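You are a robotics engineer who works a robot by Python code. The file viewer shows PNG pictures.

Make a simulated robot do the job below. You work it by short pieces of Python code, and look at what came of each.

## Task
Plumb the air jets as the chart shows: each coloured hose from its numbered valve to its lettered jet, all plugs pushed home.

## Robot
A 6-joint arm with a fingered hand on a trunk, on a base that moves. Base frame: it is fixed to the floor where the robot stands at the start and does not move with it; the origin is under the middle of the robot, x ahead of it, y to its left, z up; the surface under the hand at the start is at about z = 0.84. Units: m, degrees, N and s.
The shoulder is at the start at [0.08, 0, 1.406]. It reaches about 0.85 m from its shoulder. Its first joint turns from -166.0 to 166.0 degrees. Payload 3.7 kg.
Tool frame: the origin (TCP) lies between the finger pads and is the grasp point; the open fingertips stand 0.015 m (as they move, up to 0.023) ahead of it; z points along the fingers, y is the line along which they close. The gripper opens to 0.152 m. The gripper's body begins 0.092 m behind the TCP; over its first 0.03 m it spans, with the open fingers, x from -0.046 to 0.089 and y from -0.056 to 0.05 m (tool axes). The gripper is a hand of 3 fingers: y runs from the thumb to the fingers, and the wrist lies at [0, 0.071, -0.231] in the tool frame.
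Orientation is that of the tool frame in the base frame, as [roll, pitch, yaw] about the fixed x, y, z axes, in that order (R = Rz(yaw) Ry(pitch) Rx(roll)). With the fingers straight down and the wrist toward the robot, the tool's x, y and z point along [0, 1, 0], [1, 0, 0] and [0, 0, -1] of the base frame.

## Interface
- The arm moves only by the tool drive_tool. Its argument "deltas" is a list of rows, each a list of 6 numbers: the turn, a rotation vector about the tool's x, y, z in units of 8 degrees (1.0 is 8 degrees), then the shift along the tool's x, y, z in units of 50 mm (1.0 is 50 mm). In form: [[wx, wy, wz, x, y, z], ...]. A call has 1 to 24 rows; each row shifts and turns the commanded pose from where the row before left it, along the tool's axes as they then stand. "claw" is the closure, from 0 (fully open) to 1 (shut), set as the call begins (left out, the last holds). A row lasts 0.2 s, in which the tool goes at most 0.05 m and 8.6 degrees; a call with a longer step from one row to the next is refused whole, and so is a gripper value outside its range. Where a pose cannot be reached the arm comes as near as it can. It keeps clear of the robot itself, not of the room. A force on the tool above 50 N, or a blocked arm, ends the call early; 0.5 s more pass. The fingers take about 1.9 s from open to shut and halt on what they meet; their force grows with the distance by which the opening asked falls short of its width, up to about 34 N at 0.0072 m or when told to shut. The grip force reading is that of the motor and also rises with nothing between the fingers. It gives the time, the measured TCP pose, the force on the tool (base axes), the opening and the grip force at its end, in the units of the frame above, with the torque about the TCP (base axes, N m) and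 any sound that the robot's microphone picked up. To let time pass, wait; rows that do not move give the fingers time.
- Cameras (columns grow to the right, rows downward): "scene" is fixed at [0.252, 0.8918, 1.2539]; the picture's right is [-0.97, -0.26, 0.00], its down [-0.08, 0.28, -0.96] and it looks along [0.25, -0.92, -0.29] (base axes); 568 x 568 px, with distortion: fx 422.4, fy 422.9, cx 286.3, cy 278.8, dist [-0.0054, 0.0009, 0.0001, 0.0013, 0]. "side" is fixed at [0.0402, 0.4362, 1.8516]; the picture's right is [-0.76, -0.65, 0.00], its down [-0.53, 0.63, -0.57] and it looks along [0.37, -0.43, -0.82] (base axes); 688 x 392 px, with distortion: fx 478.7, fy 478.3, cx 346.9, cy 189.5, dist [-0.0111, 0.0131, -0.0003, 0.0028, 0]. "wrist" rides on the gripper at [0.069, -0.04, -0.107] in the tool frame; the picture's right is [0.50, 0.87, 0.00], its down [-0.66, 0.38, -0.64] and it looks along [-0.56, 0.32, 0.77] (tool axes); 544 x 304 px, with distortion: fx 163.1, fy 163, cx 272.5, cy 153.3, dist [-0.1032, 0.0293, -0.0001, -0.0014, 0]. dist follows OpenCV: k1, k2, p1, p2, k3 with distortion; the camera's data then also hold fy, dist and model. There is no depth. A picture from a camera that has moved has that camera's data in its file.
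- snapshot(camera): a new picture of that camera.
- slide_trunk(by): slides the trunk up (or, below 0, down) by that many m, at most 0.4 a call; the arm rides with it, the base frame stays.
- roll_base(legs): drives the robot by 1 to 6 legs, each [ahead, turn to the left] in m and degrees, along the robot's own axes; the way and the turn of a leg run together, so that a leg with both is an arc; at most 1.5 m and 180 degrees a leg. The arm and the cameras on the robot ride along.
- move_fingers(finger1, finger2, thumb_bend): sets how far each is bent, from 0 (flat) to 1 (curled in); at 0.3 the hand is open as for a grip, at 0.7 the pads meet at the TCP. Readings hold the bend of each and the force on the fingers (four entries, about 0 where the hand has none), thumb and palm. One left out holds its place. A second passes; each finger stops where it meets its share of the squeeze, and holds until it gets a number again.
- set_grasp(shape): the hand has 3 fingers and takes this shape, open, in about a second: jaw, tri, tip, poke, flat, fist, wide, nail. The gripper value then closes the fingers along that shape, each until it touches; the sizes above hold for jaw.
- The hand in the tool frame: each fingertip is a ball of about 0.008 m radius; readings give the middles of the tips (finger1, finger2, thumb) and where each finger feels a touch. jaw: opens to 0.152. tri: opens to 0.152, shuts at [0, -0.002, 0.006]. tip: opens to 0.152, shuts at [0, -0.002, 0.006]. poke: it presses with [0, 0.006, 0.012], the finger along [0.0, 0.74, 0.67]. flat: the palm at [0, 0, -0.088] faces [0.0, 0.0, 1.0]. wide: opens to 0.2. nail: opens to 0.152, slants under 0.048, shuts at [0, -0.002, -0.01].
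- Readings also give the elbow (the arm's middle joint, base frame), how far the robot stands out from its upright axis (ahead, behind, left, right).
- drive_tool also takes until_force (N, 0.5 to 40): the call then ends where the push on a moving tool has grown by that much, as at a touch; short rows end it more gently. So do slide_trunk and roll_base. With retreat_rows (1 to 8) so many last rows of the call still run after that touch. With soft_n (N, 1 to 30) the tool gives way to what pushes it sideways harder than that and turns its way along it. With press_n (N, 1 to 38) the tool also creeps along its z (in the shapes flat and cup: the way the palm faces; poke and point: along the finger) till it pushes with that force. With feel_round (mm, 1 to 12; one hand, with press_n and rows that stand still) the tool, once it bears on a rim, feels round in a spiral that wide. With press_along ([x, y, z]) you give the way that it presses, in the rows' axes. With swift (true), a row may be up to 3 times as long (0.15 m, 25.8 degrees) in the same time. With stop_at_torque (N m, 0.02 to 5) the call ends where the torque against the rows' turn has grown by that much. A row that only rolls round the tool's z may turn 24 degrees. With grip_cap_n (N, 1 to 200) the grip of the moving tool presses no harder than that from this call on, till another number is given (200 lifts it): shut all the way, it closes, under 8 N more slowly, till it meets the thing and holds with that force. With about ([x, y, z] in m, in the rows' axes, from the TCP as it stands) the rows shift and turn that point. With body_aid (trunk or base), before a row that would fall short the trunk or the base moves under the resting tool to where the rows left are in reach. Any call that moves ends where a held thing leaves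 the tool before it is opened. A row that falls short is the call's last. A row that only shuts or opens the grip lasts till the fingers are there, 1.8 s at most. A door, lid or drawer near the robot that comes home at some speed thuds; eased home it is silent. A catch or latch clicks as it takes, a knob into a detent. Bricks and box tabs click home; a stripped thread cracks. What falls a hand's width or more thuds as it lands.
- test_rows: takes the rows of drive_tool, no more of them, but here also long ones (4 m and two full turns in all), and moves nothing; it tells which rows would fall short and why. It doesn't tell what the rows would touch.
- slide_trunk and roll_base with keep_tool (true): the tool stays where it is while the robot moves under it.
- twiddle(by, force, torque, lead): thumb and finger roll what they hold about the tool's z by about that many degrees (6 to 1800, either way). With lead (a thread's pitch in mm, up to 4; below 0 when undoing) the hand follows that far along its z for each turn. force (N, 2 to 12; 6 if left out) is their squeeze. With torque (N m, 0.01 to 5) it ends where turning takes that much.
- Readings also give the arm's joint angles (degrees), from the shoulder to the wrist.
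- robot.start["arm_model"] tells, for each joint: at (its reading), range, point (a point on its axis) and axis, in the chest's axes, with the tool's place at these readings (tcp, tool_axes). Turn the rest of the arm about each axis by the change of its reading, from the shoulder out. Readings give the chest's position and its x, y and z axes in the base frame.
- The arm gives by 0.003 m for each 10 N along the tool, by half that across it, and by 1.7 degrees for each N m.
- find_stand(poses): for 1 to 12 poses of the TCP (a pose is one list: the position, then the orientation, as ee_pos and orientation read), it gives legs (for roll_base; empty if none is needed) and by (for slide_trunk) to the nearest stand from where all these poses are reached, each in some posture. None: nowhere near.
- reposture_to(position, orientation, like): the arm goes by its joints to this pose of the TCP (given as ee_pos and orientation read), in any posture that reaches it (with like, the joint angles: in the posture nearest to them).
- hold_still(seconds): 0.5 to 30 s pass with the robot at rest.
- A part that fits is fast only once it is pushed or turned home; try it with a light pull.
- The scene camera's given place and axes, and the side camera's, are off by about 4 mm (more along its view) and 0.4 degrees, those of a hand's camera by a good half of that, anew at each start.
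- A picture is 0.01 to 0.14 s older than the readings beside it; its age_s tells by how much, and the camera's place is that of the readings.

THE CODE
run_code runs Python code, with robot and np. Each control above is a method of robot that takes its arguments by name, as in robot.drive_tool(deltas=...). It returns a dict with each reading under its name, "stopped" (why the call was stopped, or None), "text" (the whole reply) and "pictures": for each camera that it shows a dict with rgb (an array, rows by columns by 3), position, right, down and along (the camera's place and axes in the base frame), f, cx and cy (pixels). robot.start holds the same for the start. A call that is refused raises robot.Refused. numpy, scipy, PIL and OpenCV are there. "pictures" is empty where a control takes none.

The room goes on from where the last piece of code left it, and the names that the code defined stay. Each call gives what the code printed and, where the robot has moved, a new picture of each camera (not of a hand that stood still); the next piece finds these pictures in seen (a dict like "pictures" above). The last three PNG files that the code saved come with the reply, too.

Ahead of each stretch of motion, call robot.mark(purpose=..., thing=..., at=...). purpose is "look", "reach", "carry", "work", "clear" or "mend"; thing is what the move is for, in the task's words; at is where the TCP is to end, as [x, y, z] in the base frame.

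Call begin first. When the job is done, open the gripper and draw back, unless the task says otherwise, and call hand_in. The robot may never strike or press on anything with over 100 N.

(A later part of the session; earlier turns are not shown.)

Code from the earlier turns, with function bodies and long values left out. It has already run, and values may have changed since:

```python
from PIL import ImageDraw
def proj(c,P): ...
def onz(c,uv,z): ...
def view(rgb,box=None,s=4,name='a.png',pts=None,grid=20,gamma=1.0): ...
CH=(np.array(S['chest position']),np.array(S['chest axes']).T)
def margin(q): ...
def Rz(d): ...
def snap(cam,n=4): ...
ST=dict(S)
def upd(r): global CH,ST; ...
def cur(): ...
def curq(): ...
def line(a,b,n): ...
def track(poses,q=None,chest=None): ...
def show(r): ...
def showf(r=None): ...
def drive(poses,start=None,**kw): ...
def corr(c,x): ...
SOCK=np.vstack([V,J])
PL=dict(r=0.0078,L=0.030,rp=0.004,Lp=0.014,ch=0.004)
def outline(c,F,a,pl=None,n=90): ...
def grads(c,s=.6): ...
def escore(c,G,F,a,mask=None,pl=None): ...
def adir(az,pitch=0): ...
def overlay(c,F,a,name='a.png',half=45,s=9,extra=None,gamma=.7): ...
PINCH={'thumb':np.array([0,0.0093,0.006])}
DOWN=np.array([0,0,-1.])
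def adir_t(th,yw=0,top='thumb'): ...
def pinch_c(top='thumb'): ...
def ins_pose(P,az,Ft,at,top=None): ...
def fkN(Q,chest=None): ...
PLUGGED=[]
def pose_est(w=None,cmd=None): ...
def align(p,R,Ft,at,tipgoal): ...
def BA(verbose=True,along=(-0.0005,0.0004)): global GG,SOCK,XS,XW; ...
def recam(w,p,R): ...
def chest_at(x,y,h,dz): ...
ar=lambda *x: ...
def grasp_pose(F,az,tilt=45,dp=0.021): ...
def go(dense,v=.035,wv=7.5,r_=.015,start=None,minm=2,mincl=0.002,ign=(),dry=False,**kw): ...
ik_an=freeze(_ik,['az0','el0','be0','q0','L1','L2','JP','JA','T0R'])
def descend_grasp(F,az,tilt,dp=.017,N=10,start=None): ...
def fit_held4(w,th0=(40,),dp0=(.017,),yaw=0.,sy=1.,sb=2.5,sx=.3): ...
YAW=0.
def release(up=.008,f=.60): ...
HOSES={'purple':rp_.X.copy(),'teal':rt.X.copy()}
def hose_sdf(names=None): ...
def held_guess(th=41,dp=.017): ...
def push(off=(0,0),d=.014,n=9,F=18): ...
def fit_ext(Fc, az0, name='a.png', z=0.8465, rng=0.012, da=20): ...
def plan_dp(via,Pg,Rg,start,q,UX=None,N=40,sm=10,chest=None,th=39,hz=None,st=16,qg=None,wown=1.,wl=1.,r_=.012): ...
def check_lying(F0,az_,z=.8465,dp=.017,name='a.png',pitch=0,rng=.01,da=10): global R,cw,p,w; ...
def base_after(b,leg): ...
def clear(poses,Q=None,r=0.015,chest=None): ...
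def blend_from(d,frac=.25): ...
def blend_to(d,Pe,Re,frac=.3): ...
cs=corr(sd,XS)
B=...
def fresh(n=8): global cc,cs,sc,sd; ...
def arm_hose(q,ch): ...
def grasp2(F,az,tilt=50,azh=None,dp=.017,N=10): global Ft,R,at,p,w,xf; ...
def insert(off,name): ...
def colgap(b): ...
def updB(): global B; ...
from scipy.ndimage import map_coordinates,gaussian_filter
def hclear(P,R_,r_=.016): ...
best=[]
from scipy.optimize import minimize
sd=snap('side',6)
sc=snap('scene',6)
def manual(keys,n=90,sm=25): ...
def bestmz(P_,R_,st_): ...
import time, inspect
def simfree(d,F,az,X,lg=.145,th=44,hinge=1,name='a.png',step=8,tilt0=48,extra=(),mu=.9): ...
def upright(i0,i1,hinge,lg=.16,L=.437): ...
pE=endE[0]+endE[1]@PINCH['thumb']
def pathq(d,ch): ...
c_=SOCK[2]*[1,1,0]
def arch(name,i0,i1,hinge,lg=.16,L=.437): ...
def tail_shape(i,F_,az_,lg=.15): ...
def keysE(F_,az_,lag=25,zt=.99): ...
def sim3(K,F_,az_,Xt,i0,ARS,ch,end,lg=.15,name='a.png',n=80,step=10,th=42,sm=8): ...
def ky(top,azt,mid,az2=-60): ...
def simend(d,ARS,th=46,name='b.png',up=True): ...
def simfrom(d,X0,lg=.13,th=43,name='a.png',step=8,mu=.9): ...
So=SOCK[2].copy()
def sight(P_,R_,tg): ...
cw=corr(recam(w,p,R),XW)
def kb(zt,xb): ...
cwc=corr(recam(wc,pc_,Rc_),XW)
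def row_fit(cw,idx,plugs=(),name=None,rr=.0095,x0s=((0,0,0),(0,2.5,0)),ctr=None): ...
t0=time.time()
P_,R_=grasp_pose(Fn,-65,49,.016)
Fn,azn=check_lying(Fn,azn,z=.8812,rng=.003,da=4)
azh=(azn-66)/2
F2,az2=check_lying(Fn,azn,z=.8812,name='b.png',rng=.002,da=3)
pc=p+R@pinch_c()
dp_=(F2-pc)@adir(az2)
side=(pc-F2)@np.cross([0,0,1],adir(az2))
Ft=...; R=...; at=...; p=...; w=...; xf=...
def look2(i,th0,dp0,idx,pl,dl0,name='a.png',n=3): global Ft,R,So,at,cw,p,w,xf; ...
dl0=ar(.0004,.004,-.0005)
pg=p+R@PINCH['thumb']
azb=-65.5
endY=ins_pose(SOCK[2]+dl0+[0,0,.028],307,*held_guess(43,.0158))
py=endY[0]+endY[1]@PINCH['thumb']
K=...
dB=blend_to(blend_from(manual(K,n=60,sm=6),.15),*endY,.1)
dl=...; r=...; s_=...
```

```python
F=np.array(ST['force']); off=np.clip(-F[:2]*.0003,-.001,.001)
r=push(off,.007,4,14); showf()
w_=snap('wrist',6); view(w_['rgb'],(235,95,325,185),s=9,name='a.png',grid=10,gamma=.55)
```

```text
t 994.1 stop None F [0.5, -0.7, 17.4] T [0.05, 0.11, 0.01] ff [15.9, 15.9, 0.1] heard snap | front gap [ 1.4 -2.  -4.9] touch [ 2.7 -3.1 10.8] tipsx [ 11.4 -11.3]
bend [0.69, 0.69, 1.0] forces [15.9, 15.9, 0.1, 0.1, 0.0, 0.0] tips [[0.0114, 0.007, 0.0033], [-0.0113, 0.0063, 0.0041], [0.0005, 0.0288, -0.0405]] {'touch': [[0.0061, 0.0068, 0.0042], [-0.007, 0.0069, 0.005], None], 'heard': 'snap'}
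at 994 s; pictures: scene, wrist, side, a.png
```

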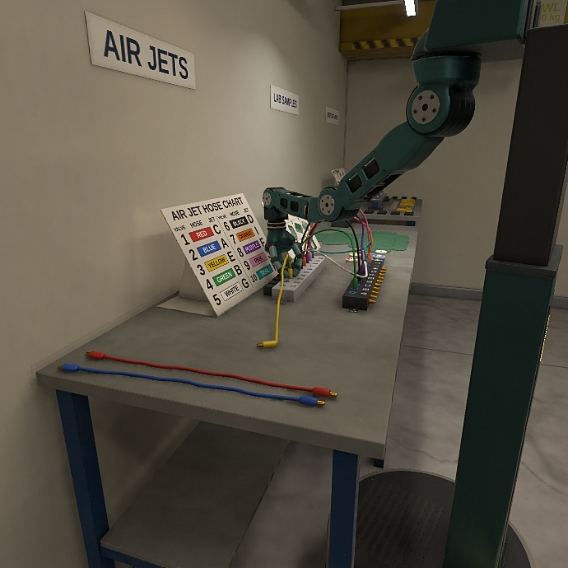

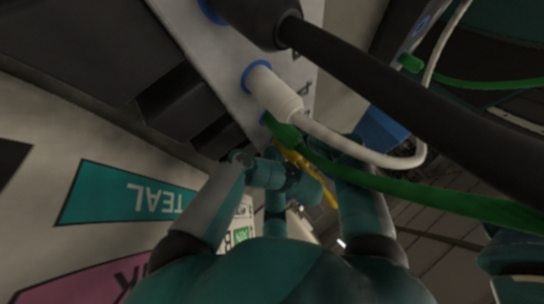

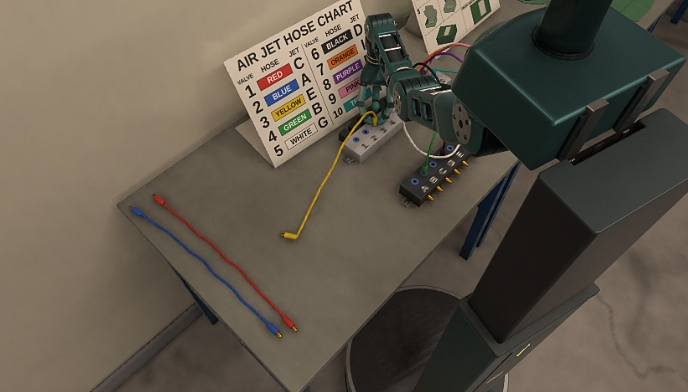

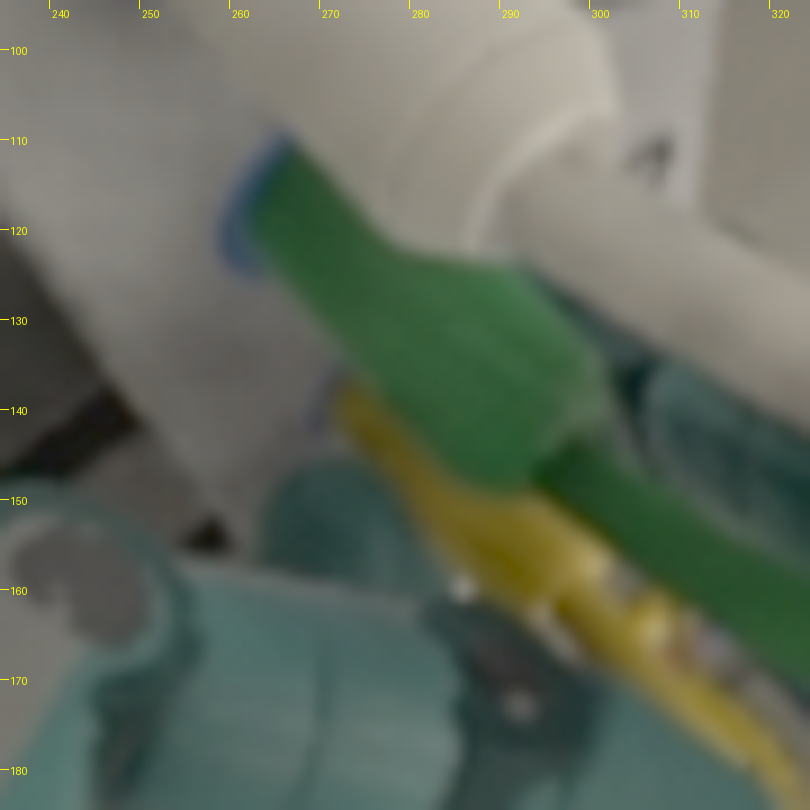

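```python
r=release(.005,.645); PLUGGED.append(2)
fresh(10)
F0=onz(cs,(284,235),.8465); print(F0)
Fy2,azy2=fit_ext(F0,25,'a.png',rng=.008,da=20)
view(sd['rgb'],(260,90,420,260),6,'b.png',gamma=.8); view(sc['rgb'],(240,210,400,370),6,'c.png',gamma=.8)
```

```text
t 994.7 stop None F [-0.1, -1.9, 7.8] T [-0.01, 0.05, 0.04] ff [17.0, 15.1, 0.0] heard None | front gap [ 1.4 -2.  -3.5] touch [ 1.6 -3.3 12.3] tipsx [ 11.4 -11.3]
bend [0.64, 0.64, 0.99] forces [0.0, 4.0, 0.0, 0.0, 0.0, 0.0] tips [[0.0182, 0.01, 0.0057], [-0.0184, 0.0101, 0.0061], [0.0001, 0.0292, -0.0404]] {'touch': [None, [-0.0195, 0.0048, 0.016], None]}
[0.5159 0.0993 0.8465]
[0.5157 0.0972 0.8465] 29.1 0.81
at 996 s; pictures: scene, wrist, side, a.png, b.png, c.png
```

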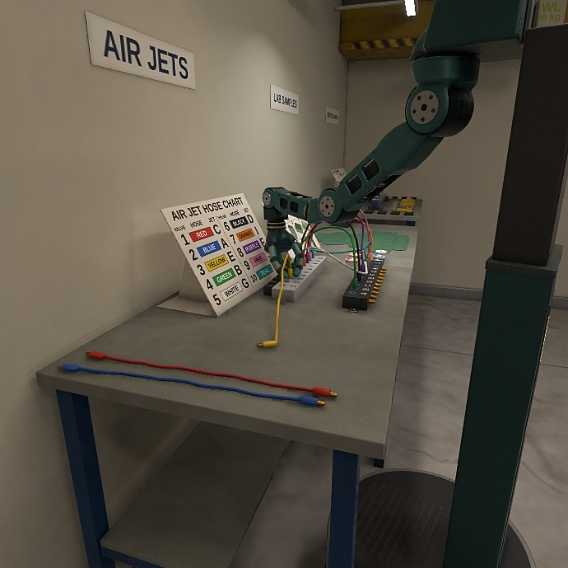

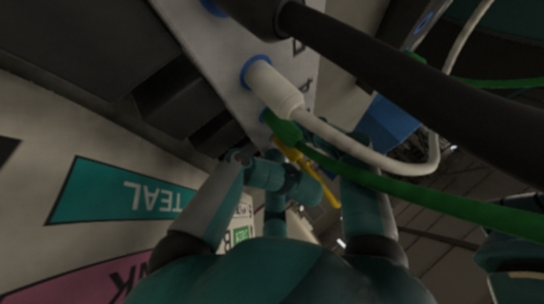

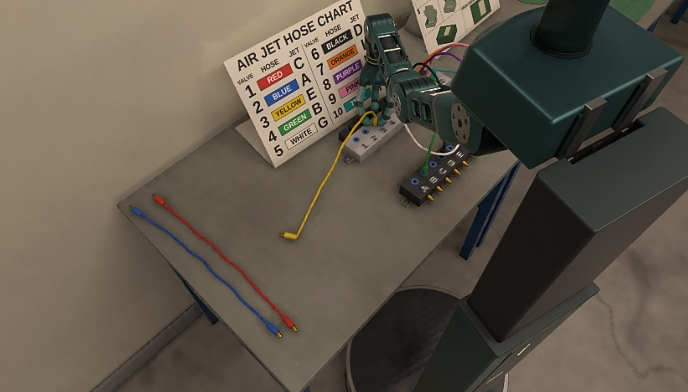

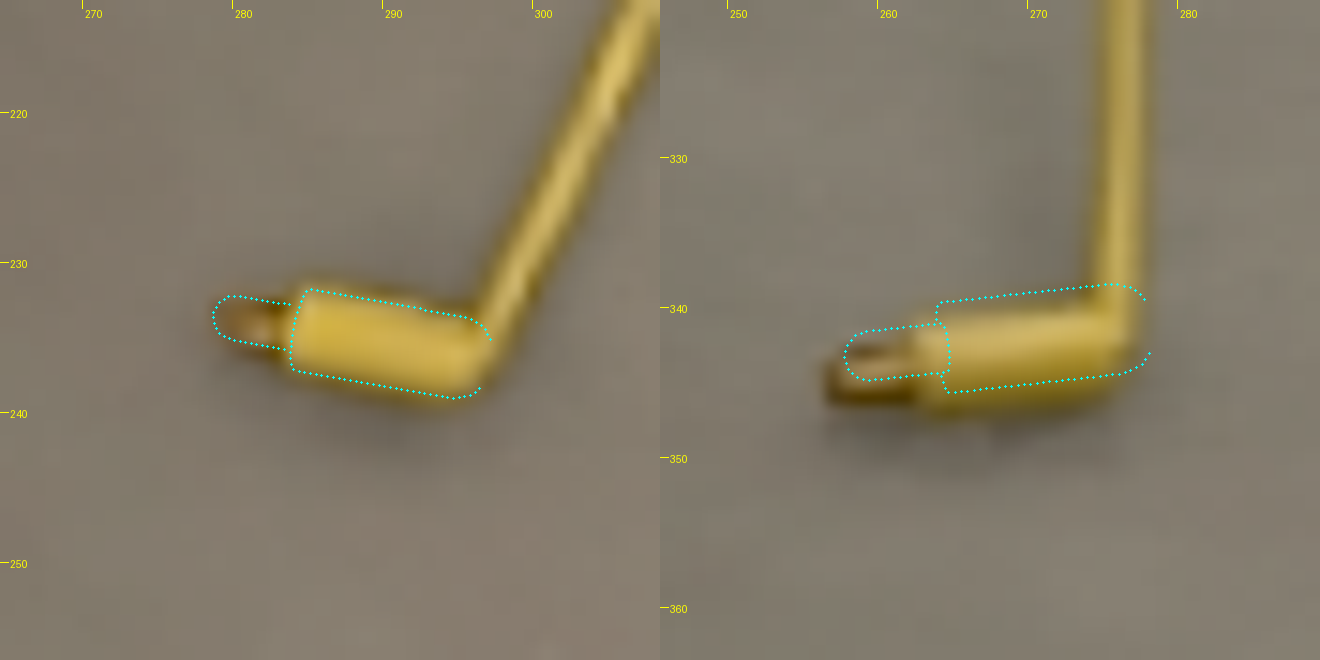

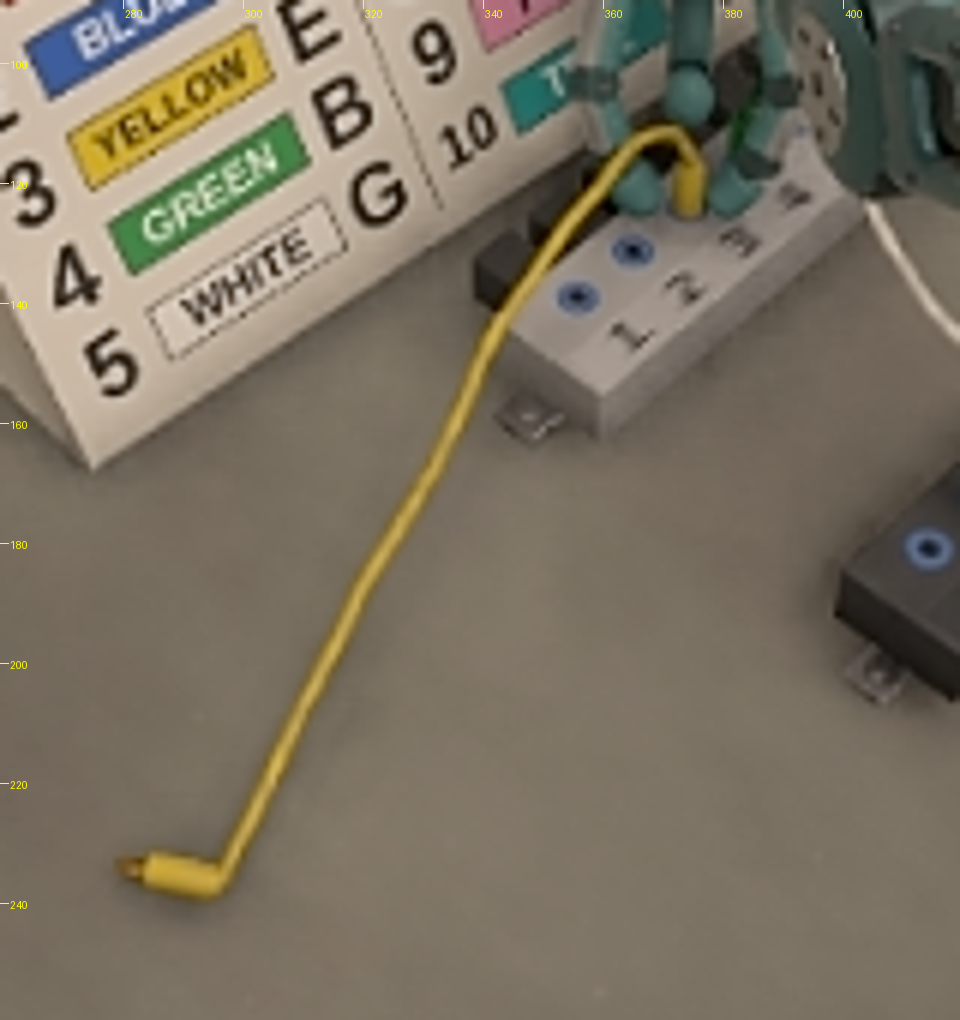

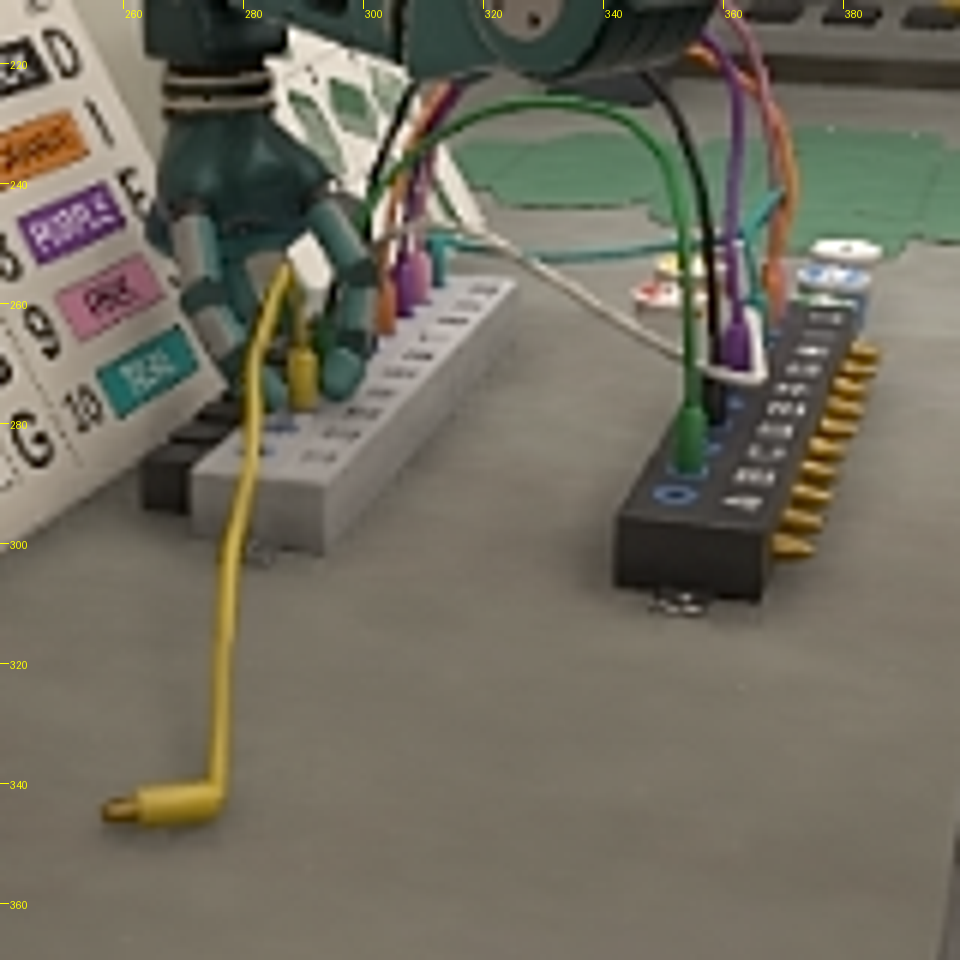

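```python
Fy2=Fy2+ar(.002,.002,0); updB()
Xt=tail_shape(2,Fy2,azy2); HOSES['yellow']=Xt; hzf=hose_sdf()
def keysE2(F_,az_,azh,lag=40,zt=.985):
    pg=F_-adir(az_)*.016; a0=100
    K=[(pg,azh,45),(pg+[0,-.002,.028],azh+6,45),(c_+adir(a0)*.365+[0,0,.91],75,42),(c_+adir(a0+1)*.325+[0,0,.95],92,24),(c_+adir(a0+5)*.285+[0,0,.972],97,-2),(c_+adir(a0+15)*.262+[0,0,zt-.008],98,-26)]
    for a,r_,t in ((135,.255,-40),(155,.25,-46),(172,.25,-48),(186,.245,-48)): K.append((c_+adir(a)*r_+[0,0,zt],max(100,a-lag),t))
    K+=[(c_+adir(196)*.235+[0,0,zt-.01],180,-47),(pE+[-.005,0,.028],214,-46),(pE,229,-45)]
    return K
endE=ins_pose(SOCK[14]+[0,0,.033],229,*held_guess(44,.016)); pE=endE[0]+endE[1]@PINCH['thumb']
d=blend_to(manual(keysE2(Fy2,azy2,39),n=60,sm=5),*endE,.08)
for leg in ((-.12,0),(-.17,0),(-.22,0),(-.12,40),(-.17,40),(-.22,40),(-.17,70),(-.22,70),(-.27,40)):
    st_=base_after(B,leg); m,Q=pathq(d[10:],chest_at(*st_,.066))
    print(leg,np.round(st_,2),'path %.0f'%m,np.round([margin(x) for x in Q[::5]]) if Q is not None else '','pick',bestmz(*d[0],st_),round(colgap(np.array(st_)),2))
```

```text
base [  0.119  -0.058 -19.517]
(-0.12, 0) [  0.01  -0.02 -19.52] path -0 [20.  7.  1. -0.  1.  8. 13. 11. 10. 15.] pick  41[-0.19,+0.07] 0.12
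(-0.17, 0) [ -0.04  -0.   -19.52] path 1 [22. 11.  4.  2.  2.  7. 12. 11. 13. 20.] pick  41[-0.19,+0.07] 0.14
(-0.22, 0) [ -0.09   0.02 -19.52] path -99  pick  41[-0.19,+0.02] 0.17
(-0.12, 40) [ 0.   -0.06 20.48] path -0 [19.  7.  1. -0.  1.  8. 13. 11. 11. 17.] pick  41[-0.19,+0.07] 0.16
(-0.17, 40) [-0.05 -0.06 20.48] path 2 [24. 12.  5.  2.  2.  7. 11. 11. 13. 20.] pick  41[-0.19,+0.07] 0.19
(-0.22, 40) [-0.1  -0.06 20.48] path -99  pick  41[-0.19,+0.02] 0.23
(-0.17, 70) [-0.03 -0.1  50.48] path 2 [26. 14.  7.  3.  3.  7. 11. 12. 13. 20.] pick  41[-0.19,+0.07] 0.21
(-0.22, 70) [-0.08 -0.11 50.48] path -50 [nan 24. 14.  8.  5.  7. 11. 12. 15. 23.] pick  41[-0.19,+0.02] 0.25
(-0.27, 40) [-0.15 -0.06 20.48] path -99  pick  41[-0.22,-0.01] 0.26
at 996 s; pictures: none, as the robot has not moved
```

```python
p,R=cur(); up=.066-(CH[0][2]-1.4057); leg=(-.175,40); b0=B
print([hclear(p+[0,0,up*t],R,.018)[0] for t in np.linspace(0,1,8)])
out=[]
for t in np.linspace(0,1,9):
    bb=base_after(b0,(leg[0]*t,leg[1]*t)); Rt_=Rz(bb[2]-b0[2]); P_=Rt_@(p+[0,0,up]-[b0[0],b0[1],0])+[bb[0],bb[1],0]; ch_=chest_at(*bb,.066)
    out.append((np.round(P_[:2],2).tolist(),hclear(P_,Rt_@R,.018)[0],arm_hose(curq(),ch_),clear([(P_,Rt_@R)],curq()[None],.018,ch_)))
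for o_ in out: print(o_)
if min(o_[1] for o_ in out)>.004 and min(o_[2] for o_ in out)>0:
    robot.mark(purpose='reach',thing='free plug of the yellow hose',at=[float(v) for v in grasp_pose(Fy2,azy2,45,.016)[0]])
    r=upd(robot.slide_trunk(by=float(up))); show(r)
    r=upd(robot.roll_base(legs=[list(leg)])); show(r); updB()
```

```text
[-0.003, -0.005, -0.004, -0.004, -0.01, -0.007, -0.0, 0.01]
([0.57, -0.3], 0.01, 0.132, {})
([0.57, -0.25], 0.032, 0.143, {})
([0.56, -0.21], 0.058, 0.154, {})
([0.55, -0.16], 0.064, 0.17, {})
([0.54, -0.12], 0.077, 0.191, {})
([0.52, -0.07], 0.095, 0.213, {})
([0.5, -0.03], 0.112, 0.239, {})
([0.47, 0.01], 0.127, 0.265, {})
([0.44, 0.04], 0.143, 0.29, {})
t 998.5 stop None pos [0.5651, -0.2986, 1.0286] rpy [136.8, -0.4, -143.0] F [-0.5, 0.0, -0.5] w 0.0377 ff 0.1 q [14.7, 44.1, 0.0, 52.1, 0.7, -99.3, -161.2] chest [0.1206, -0.0591, 1.4709]
t 1001.0 stop None pos [0.4473, 0.0363, 1.0286] rpy [136.7, -0.4, -104.0] F [0.4, -0.1, -0.4] w 0.0375 ff 0.1 q [14.7, 44.1, 0.0, 52.1, 0.7, -99.4, -161.2] chest [-0.0486, -0.0592, 1.4719]
base [-0.049 -0.059 19.444]
at 1001 s; pictures: scene, wrist, side
```

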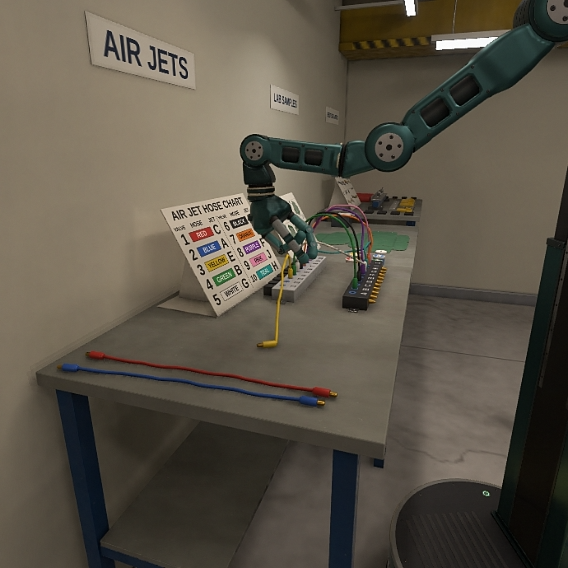

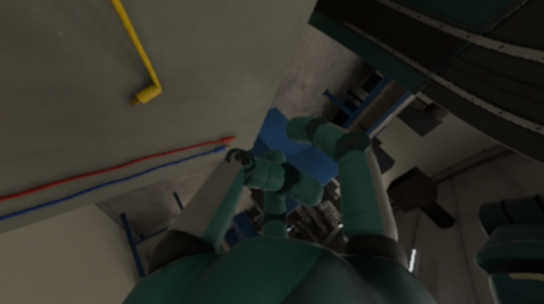

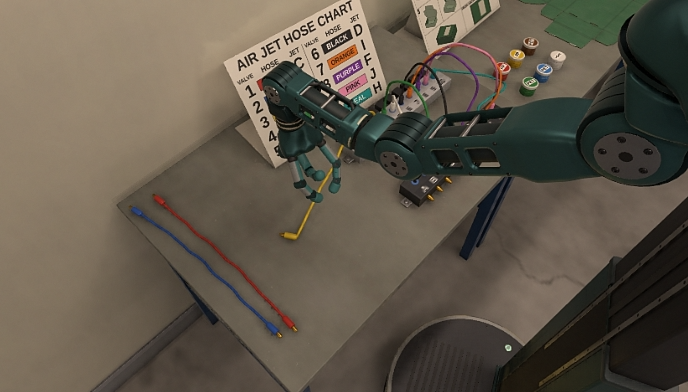

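```python
Fn,azn=check_lying(Fy2,azy2,rng=.008,da=8)
azh=azn+10; Fh_=Fn-adir(azn)*.0155+adir(azh)*.0155
Pt,Rt=grasp_pose(Fh_,azh,45,.0155); Pt=Pt+[0,0,.03]; sols=ik_an(Pt,Rt,CH); print([np.round(x) for x in sols])
qg_=min(sols,key=lambda x:abs(x[5]-115)); q_mid=track([(Pt+[-.005,0,.05],Rt)],q=qg_)[0]
t=np.linspace(0,1,160)[:,None]; Qd=curq()+(q_mid-curq())*t; Qd+=(qg_-q_mid)*np.clip((t-.7)/.3,0,1)**2
P_,R_,_=fkN(Qd,CH); d=blend_to(blend_from(list(zip(P_,R_)),.2),Pt,Rt,.2)
print(np.round(P_[::16],3)); print([hclear(*x,.018)[0] for x in d[::12]],min(arm_hose(q_,CH) for q_ in Qd[::5]))
ps=go(d,.045,8.4,dry=True)
```

```text
plug [0.5145 0.1055 0.8465] az 28.8 score 0.74 | hand az -14.3; tips behind front 101.3, side -20.9, above axis 183.8 mm
[array([  20.,    8.,   58.,  -70.,   42., -121.]), array([ 20.,   8.,  58., 110., -42.,  59.])]
[[0.447 0.035 1.028]
 [0.462 0.102 1.009]
 [0.49  0.155 1.011]
 [0.526 0.184 1.025]
 [0.562 0.186 1.04 ]
 [0.591 0.164 1.045]
 [0.603 0.13  1.033]
 [0.596 0.098 1.006]
 [0.57  0.083 0.968]
 [0.536 0.088 0.925]]
[0.137, 0.123, 0.12, 0.126, 0.139, 0.148, 0.145, 0.142, 0.137, 0.123, 0.089, 0.061, 0.044, 0.024] 0.158
rows 37 margin 14.9 step 7.8 q3min 52 {'table': (0.028, 36, 4)} qend [ 20.   8.  58. 110. -42.  59.]
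at 1001 s; pictures: scene, wrist, side, a.png
```

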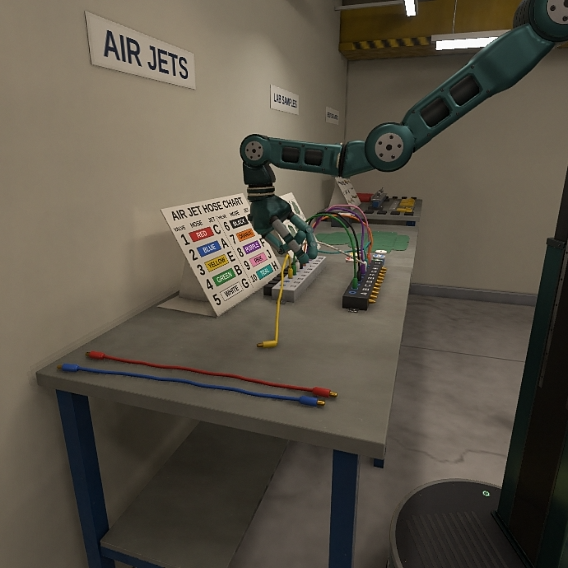

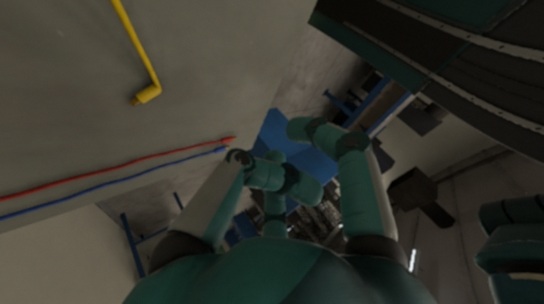

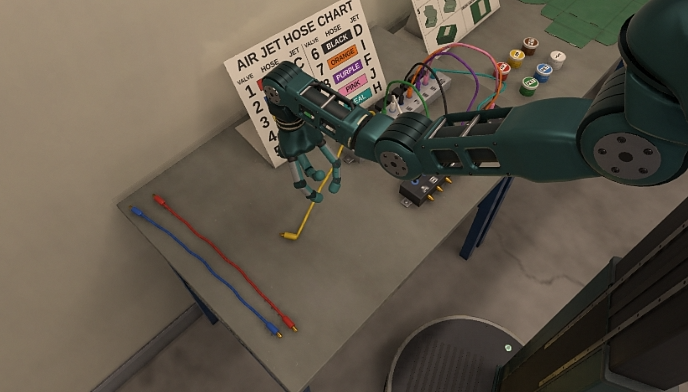

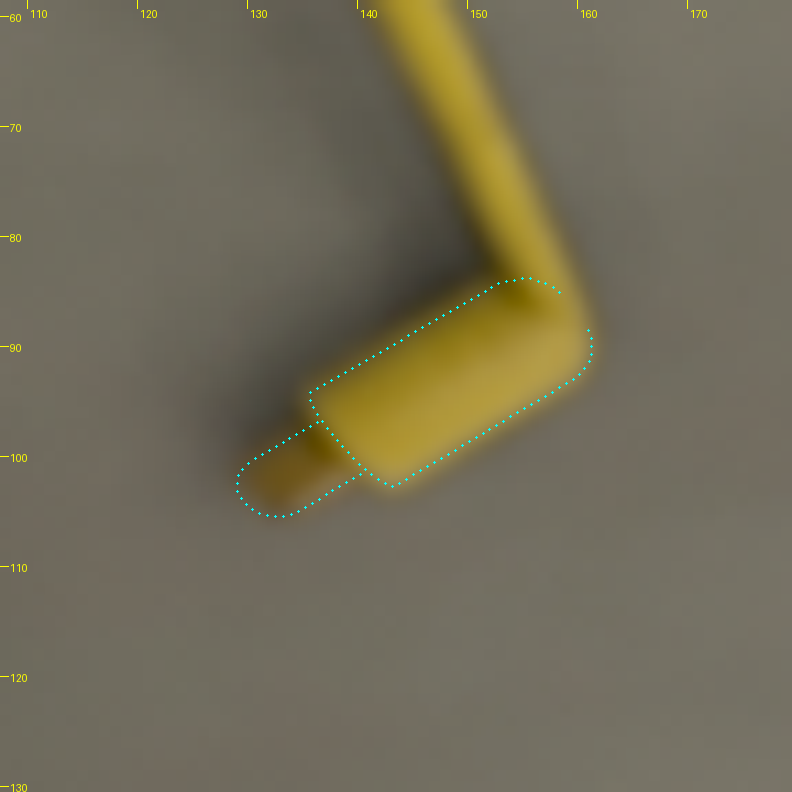

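```python
d2=plan_dp([ar(.48,.075,.985)],Pt,Rt,cur(),curq(),None,N=32,qg=qg_,hz=hzf,r_=.018)[0]
ps2=go(d2,.045,8.4,dry=True); print([hclear(*x,.018)[0] for x in d2[::12]])
use=ps2 if ps2 is not None and len(ps2)<=len(ps)+2 and min(hclear(*x,.018)[0] for x in d2[::4])>.008 else ps
r=drive(use)
Fn,azn=check_lying(Fn,azn,rng=.005,da=5)
```

```text
dp cost 37.0
rows 35 margin 10.1 step 7.3 q3min 36 {'table': (0.028, 34, 4)} qend [ 20.   8.  58. 110. -42.  59.]
[0.137, 0.118, 0.11, 0.097, 0.093, 0.088, 0.08, 0.058, 0.046, 0.042, 0.037, 0.033, 0.03, 0.017]
t 1009.0 stop None pos [0.4998, 0.0967, 0.8866] rpy [-134.9, 0.1, -51.5] F [0.8, -0.3, 0.0] w 0.0372 ff 0.1 q [20.2, 8.4, 0.0, 57.3, 110.7, -42.4, 59.0] chest [-0.0499, -0.0589, 1.4712]
plug [0.5184 0.1064 0.8465] az 28.8 score 0.43 | hand az 38.4; tips behind front 23.5, side -0.2, above axis 28.6 mm
at 1009 s; pictures: scene, wrist, side, a.png
```

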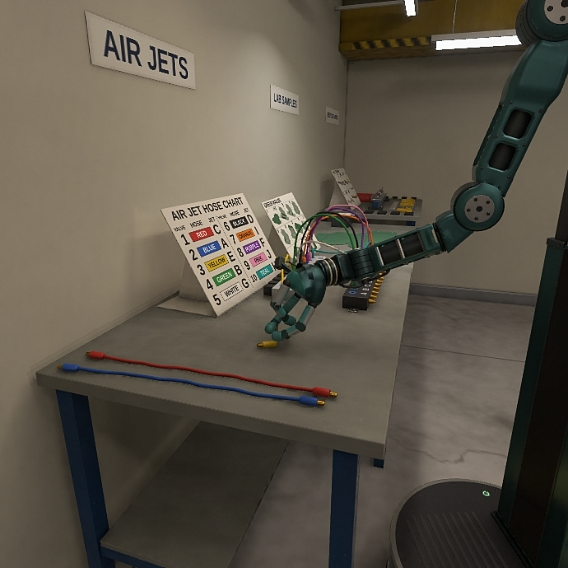

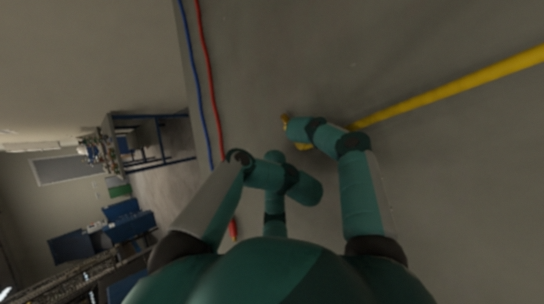

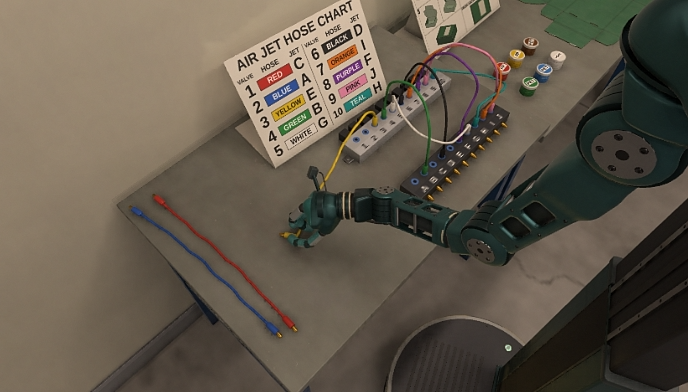

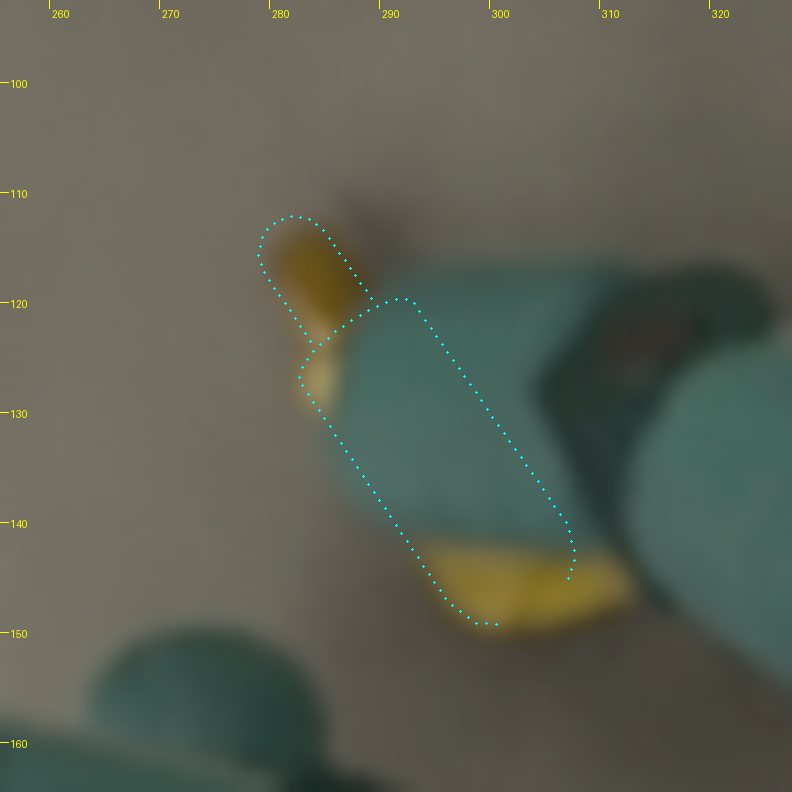

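```python
Fn=Fn-adir(azn)*.001
robot.mark(purpose='reach',thing='free plug of the yellow hose',at=[float(v) for v in grasp_pose(Fn,azn,45,.0145)[0]])
r=grasp2(Fn,azn,45.5,azh=azn+10,dp=.0145,N=9)
```

```text
rows 4 margin 40.0 step 5.3 q3min 42 {'table': (0.002, 3, 0)} qend [ 20.  14.  42. 120. -47.  46.]
t 1010.6 stop None pos [0.5062, 0.1, 0.8619] rpy [-134.4, -0.2, -51.0] F [0.0, 0.1, 0.0] w 0.0376 ff 0.0 q [19.9, 14.1, 0.0, 41.7, 120.1, -47.1, 45.7] chest [-0.0498, -0.0588, 1.4712]
t 1011.9 stop None pos [0.506, 0.0998, 0.8604] rpy [-133.9, -0.3, -50.7] F [-3.0, -0.7, 10.6] w 0.0382 ff 5.5 q [20.0, 15.9, 0.0, 37.3, 122.2, -48.9, 42.6] chest [-0.0536, -0.0597, 1.4714]
bend [0.65, 0.65, 1.0] forces [4.5, 7.1, 0.1, 0.0, 0.0, 0.0] tips [[0.016, 0.0088, 0.0075], [-0.0142, 0.0089, 0.0067], [0.0001, 0.0292, -0.0404]] {'touch': [[0.0123, 0.0134, 0.0161], [-0.0125, 0.0131, 0.0158], None]}
plug [0.5178 0.1054 0.8465] az 22.6 score 0.56 | hand az 39.6; tips behind front 14.3, side -2.3, above axis 2.3 mm
bend [0.67, 0.67, 1.0] forces [13.5, 14.3, 0.1, 0.0, 0.1, 0.1] tips [[0.013, 0.0073, 0.0057], [-0.0118, 0.0071, 0.005], [0.0001, 0.0292, -0.0404]] {'touch': [[0.0084, 0.008, 0.0084], [-0.0081, 0.0101, 0.0075], None]}
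[28.  17.7 -0.7  0.2 -0. ] 0.55
at 1013 s; pictures: scene, wrist, side, b.png, a.png
```

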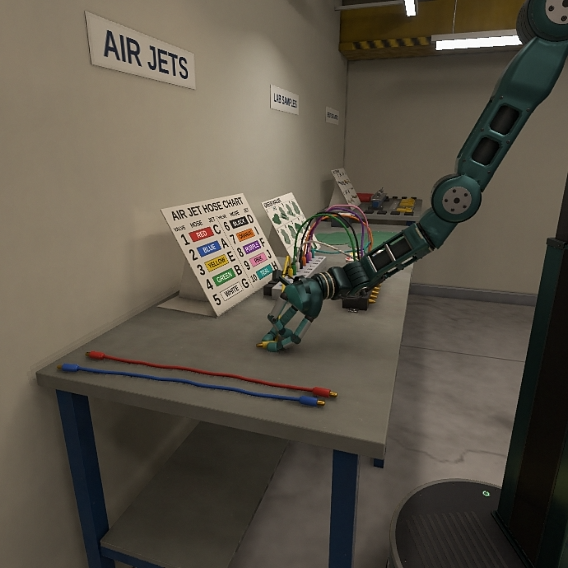

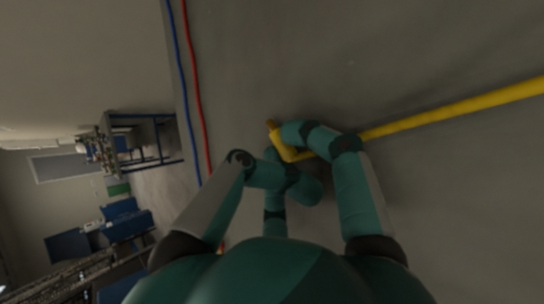

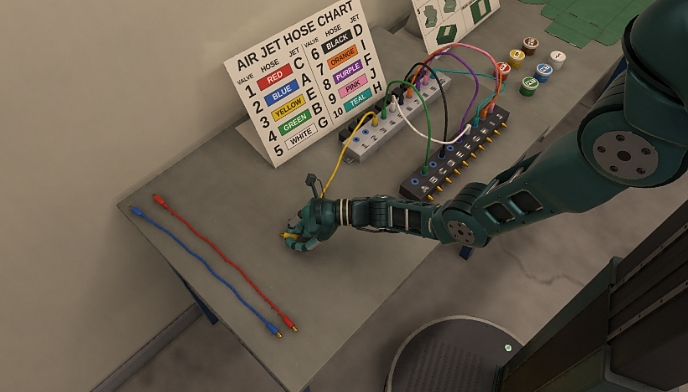

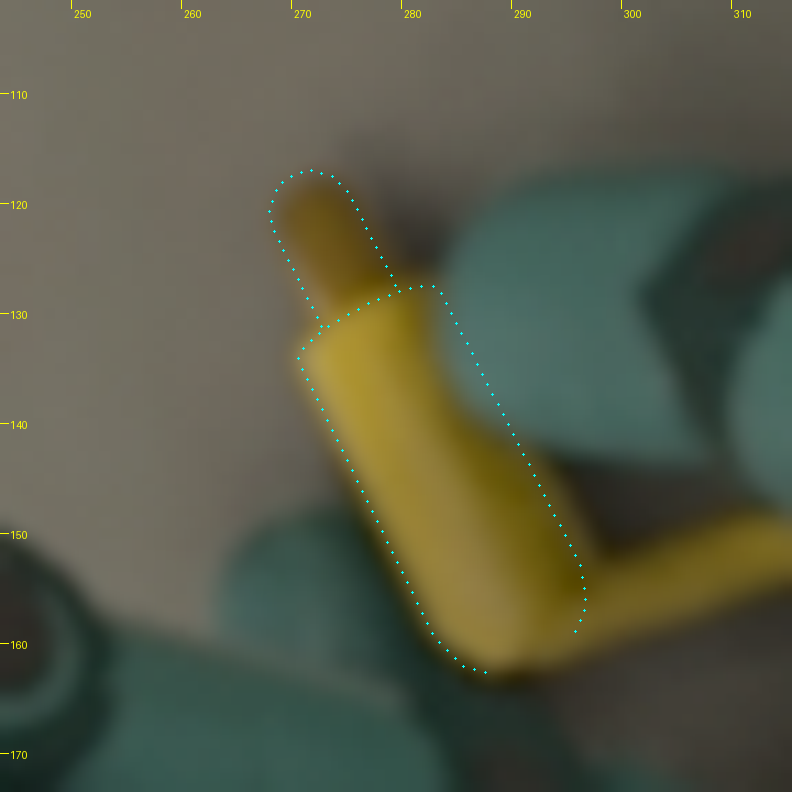

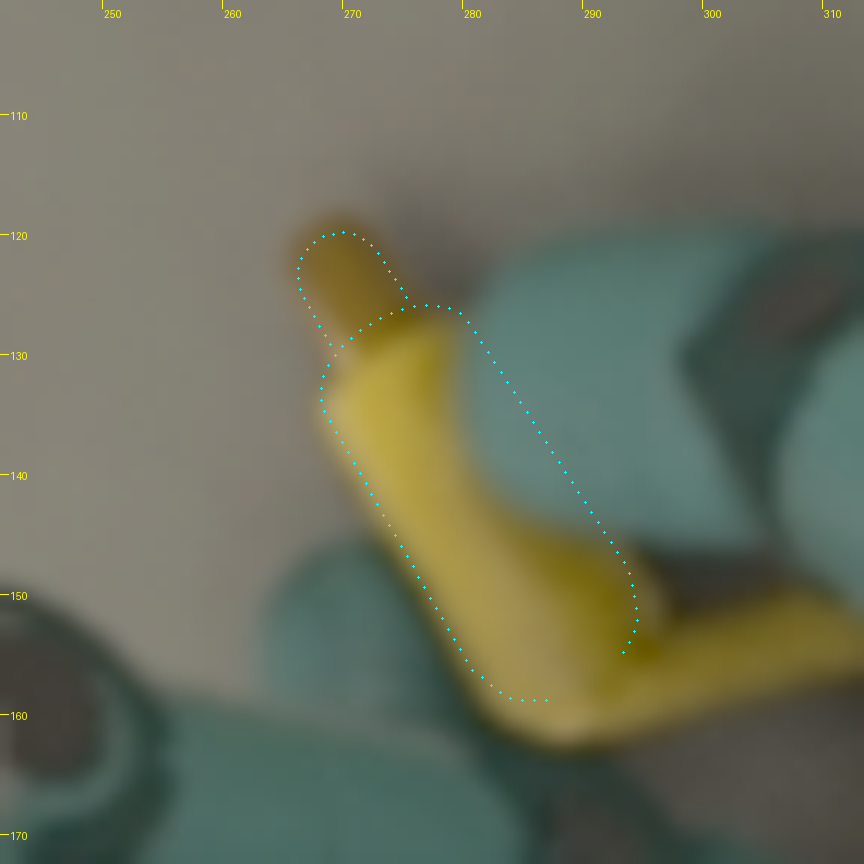

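```python
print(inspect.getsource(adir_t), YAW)
w=snap('wrist',12)
for y0 in (-12,0,12):
    Ft_,at_,xf_,s_,c=fit_held4(w,th0=(44,),dp0=(.015,),yaw=y0,sy=12.,sx=.8); print(y0,np.round(xf_,1),round(s_,3),'world elev %.1f az %.1f'%(np.degrees(np.arcsin((R@at_)[2])),np.degrees(np.arctan2(*(R@at_)[1::-1]))))
    if y0==-12 or s_>best[0]: best=(s_,Ft_,at_,xf_)
overlay(c,best[1],best[2],'a.png',half=36,s=12,gamma=.55)
F3,az3=check_lying(Fn,28,name='b.png',rng=.003,da=8)
```

```text
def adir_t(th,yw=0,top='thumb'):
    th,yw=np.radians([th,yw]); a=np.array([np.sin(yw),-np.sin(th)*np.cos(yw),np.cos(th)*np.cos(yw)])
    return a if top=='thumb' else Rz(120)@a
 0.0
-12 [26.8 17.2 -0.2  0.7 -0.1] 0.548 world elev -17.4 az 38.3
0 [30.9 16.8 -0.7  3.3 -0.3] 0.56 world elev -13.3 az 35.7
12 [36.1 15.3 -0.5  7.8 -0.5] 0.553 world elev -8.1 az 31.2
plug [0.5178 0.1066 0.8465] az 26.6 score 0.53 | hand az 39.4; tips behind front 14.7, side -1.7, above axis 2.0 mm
at 1013 s; pictures: a.png, b.png
```

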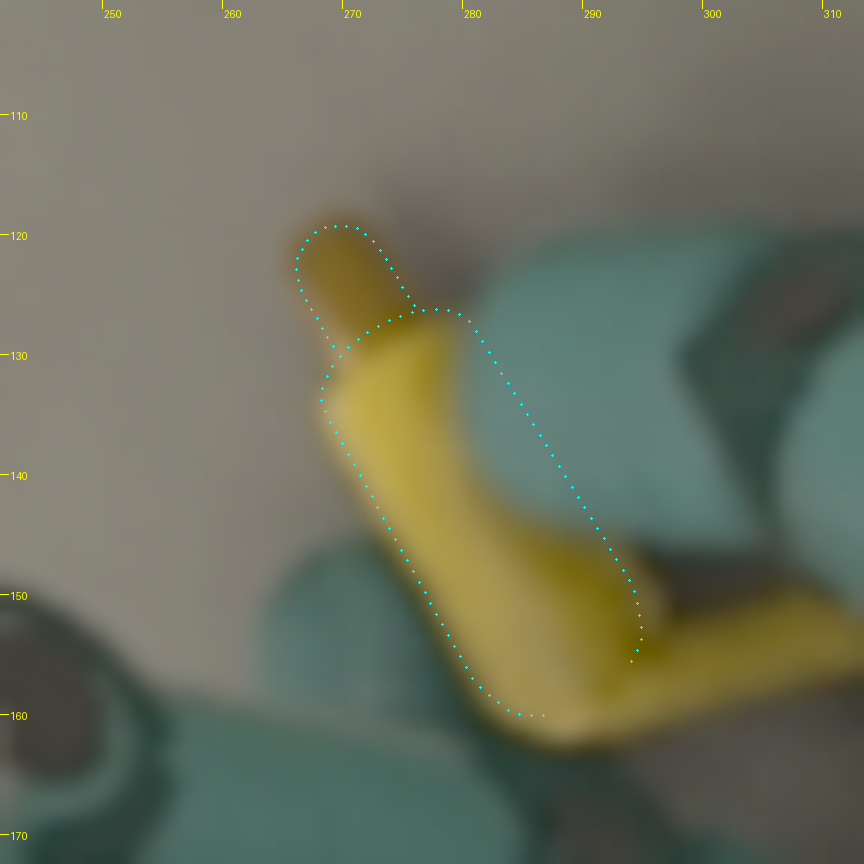

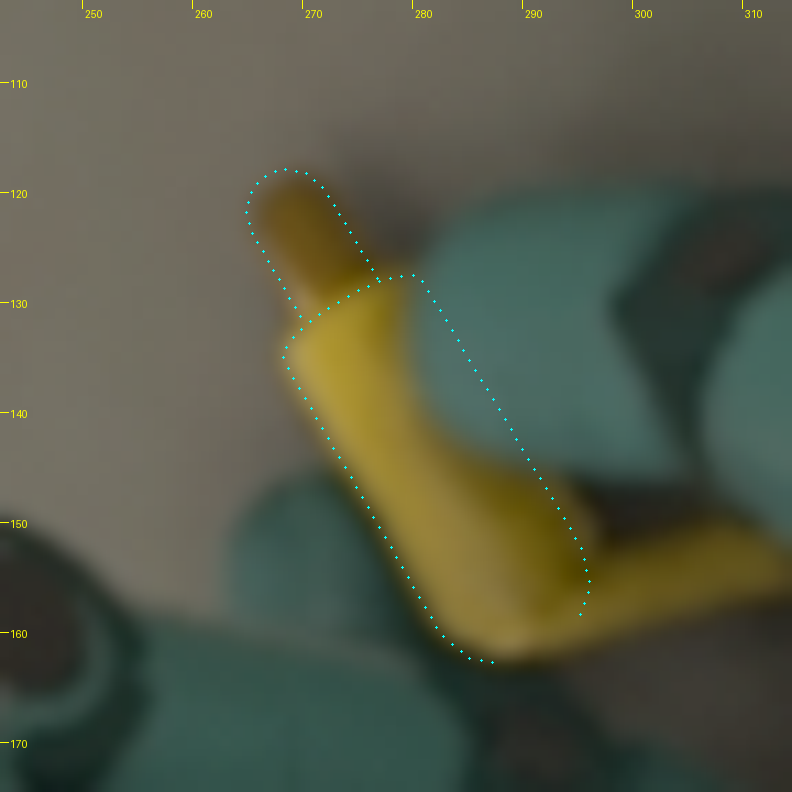

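```python
pg=p+R@PINCH['thumb']
def keysE3(lag=35,zt=.985):
    a0=98
    K=[(pg,39.4,45.5),(pg+[0,-.002,.026],46,45),(c_+adir(a0)*.365+[0,0,.905],75,43),(c_+adir(a0+1)*.325+[0,0,.945],93,26),(c_+adir(a0+5)*.285+[0,0,.962],100,0),(c_+adir(a0+16)*.262+[0,0,.962],104,-27),(c_+adir(135)*.255+[0,0,.965],112,-43)]
    for a,r_,t,z in ((155,.25,-48,(zt+.965)/2),(172,.25,-50,zt),(186,.245,-50,zt+.005)): K.append((c_+adir(a)*r_+[0,0,z],a-lag,t))
    K+=[(c_+adir(196)*.232+[0,0,zt],178,-47),(pE+[-.003,0,.032],212,-45),(pE,229,-44)]
    return K
ARS=[arch('green',11,3,1),arch('black',13,5,1),arch('purple',7,15,1,.17),arch('white',4,16,1,.135,.434)]
Xt2=tail_shape(2,pg+adir(39)*.017,39)
for lg,nm in ((.15,'a.png'),(.175,'b.png')):
    d,o,rd,ar_=sim3(keysE3(35,1.0),Fn,39,Xt2,2,ARS,CH,endE,lg=lg,name=nm,th=44)
print([hclear(*x,.013)[:2] for x in d[44::3]])
```

```text
margins [35. 33. nan 17.  9.  6.  6.  7. 10. 11.  9.  8. 15. 31.] 
   [0.506 0.1   0.857] mid [ 0.519 -0.113  0.913] n4 [ 34  33 -23] [[-0.29, 1.07], [-0.36, 1.07], [-0.44, 1.07], [-0.27, 0.96]]
   [0.507 0.064 0.92 ] mid [ 0.542 -0.139  1.006] n4 [ 18  28 -39] [[-0.29, 1.07], [-0.36, 1.07], [-0.44, 1.07], [-0.27, 0.96]]
   [0.497 0.005 0.965] mid [ 0.572 -0.18   1.061] n4 [ 16  40 -34] [[-0.29, 1.07], [-0.36, 1.07], [-0.44, 1.07], [-0.27, 0.96]]
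   [ 0.439 -0.052  0.965] mid [ 0.592 -0.174  1.051] n4 [ 35  40 -12] [[-0.29, 1.07], [-0.36, 1.07], [-0.44, 1.07], [-0.27, 0.96]]
   [ 0.363 -0.121  0.969] mid [ 0.549 -0.173  1.054] n4 [ 38  35 -11] [[-0.29, 1.07], [-0.36, 1.07], [-0.44, 1.07], [-0.27, 0.96]]
   [ 0.316 -0.211  0.989] mid [ 0.51  -0.196  1.067] n4 [ 38  34 -12] [[-0.29, 1.07], [-0.36, 1.07], [-0.44, 1.07], [-0.27, 0.96]]
   [ 0.307 -0.311  1.003] mid [ 0.482 -0.22   1.071] n4 [ 39  34 -10] [[-0.29, 1.07], [-0.36, 1.07], [-0.44, 1.07], [-0.27, 0.96]]
   [ 0.331 -0.36   0.98 ] mid [ 0.462 -0.219  1.054] n4 [37 39 -2] [[-0.29, 1.07], [-0.36, 1.07], [-0.44, 1.07], [-0.27, 0.96]]
   [ 0.347 -0.367  0.913] mid [ 0.44  -0.237  1.043] n4 [25 51 -6] [[-0.29, 1.07], [-0.36, 1.07], [-0.49, 1.06], [-0.27, 0.95]]
   [ 0.347 -0.367  0.889] mid [ 0.426 -0.228  1.017] n4 [29 48 -1] [[-0.31, 1.07], [-0.36, 1.07], [-0.5, 1.05], [-0.27, 0.92]]
margins [35. 33. nan 17.  9.  6.  6.  7. 10. 11.  9.  8. 15. 31.] 
   [0.506 0.1   0.857] mid [ 0.517 -0.113  0.918] n4 [ 33  32 -25] [[-0.29, 1.07], [-0.36, 1.07], [-0.44, 1.07], [-0.27, 0.96]]
   [0.507 0.064 0.92 ] mid [ 0.54  -0.139  1.007] n4 [ 18  27 -40] [[-0.29, 1.07], [-0.36, 1.07], [-0.44, 1.07], [-0.27, 0.96]]
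   [0.497 0.005 0.965] mid [ 0.542 -0.186  1.067] n4 [  5  40 -37] [[-0.29, 1.07], [-0.36, 1.07], [-0.44, 1.07], [-0.27, 0.96]]
   [ 0.439 -0.052  0.965] mid [ 0.52  -0.216  1.083] n4 [  5  54 -22] [[-0.29, 1.07], [-0.36, 1.07], [-0.44, 1.07], [-0.27, 0.96]]
   [ 0.363 -0.121  0.969] mid [ 0.498 -0.241  1.087] n4 [ 11  57 -12] [[-0.29, 1.07], [-0.36, 1.07], [-0.44, 1.07], [-0.27, 0.96]]
   [ 0.316 -0.211  0.989] mid [ 0.492 -0.272  1.093] n4 [16 56 -7] [[-0.29, 1.07], [-0.36, 1.07], [-0.44, 1.07], [-0.27, 0.96]]
   [ 0.307 -0.311  1.003] mid [ 0.497 -0.298  1.097] n4 [16 56 -4] [[-0.29, 1.07], [-0.36, 1.07], [-0.44, 1.07], [-0.27, 0.96]]
   [ 0.331 -0.36   0.98 ] mid [ 0.5   -0.31   1.097] n4 [  2  58 -11] [[-0.29, 1.07], [-0.36, 1.07], [-0.44, 1.07], [-0.27, 0.96]]
   [ 0.347 -0.367  0.913] mid [ 0.468 -0.32   1.076] n4 [ -3  50 -28] [[-0.29, 1.07], [-0.36, 1.07], [-0.49, 1.06], [-0.27, 0.95]]
   [ 0.347 -0.367  0.889] mid [ 0.457 -0.323  1.066] n4 [ -2  50 -28] [[-0.29, 1.07], [-0.34, 1.06], [-0.5, 1.05], [-0.27, 0.92]]
[(0.073, 12), (0.057, 12), (0.042, 0), (0.037, 2), (0.039, 3), (0.044, 0), (0.033, 0), (0.027, 1), (0.024, 2), (0.011, 15), (-0.002, 17), (-0.008, 18)]
at 1013 s; pictures: a.png, b.png
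```

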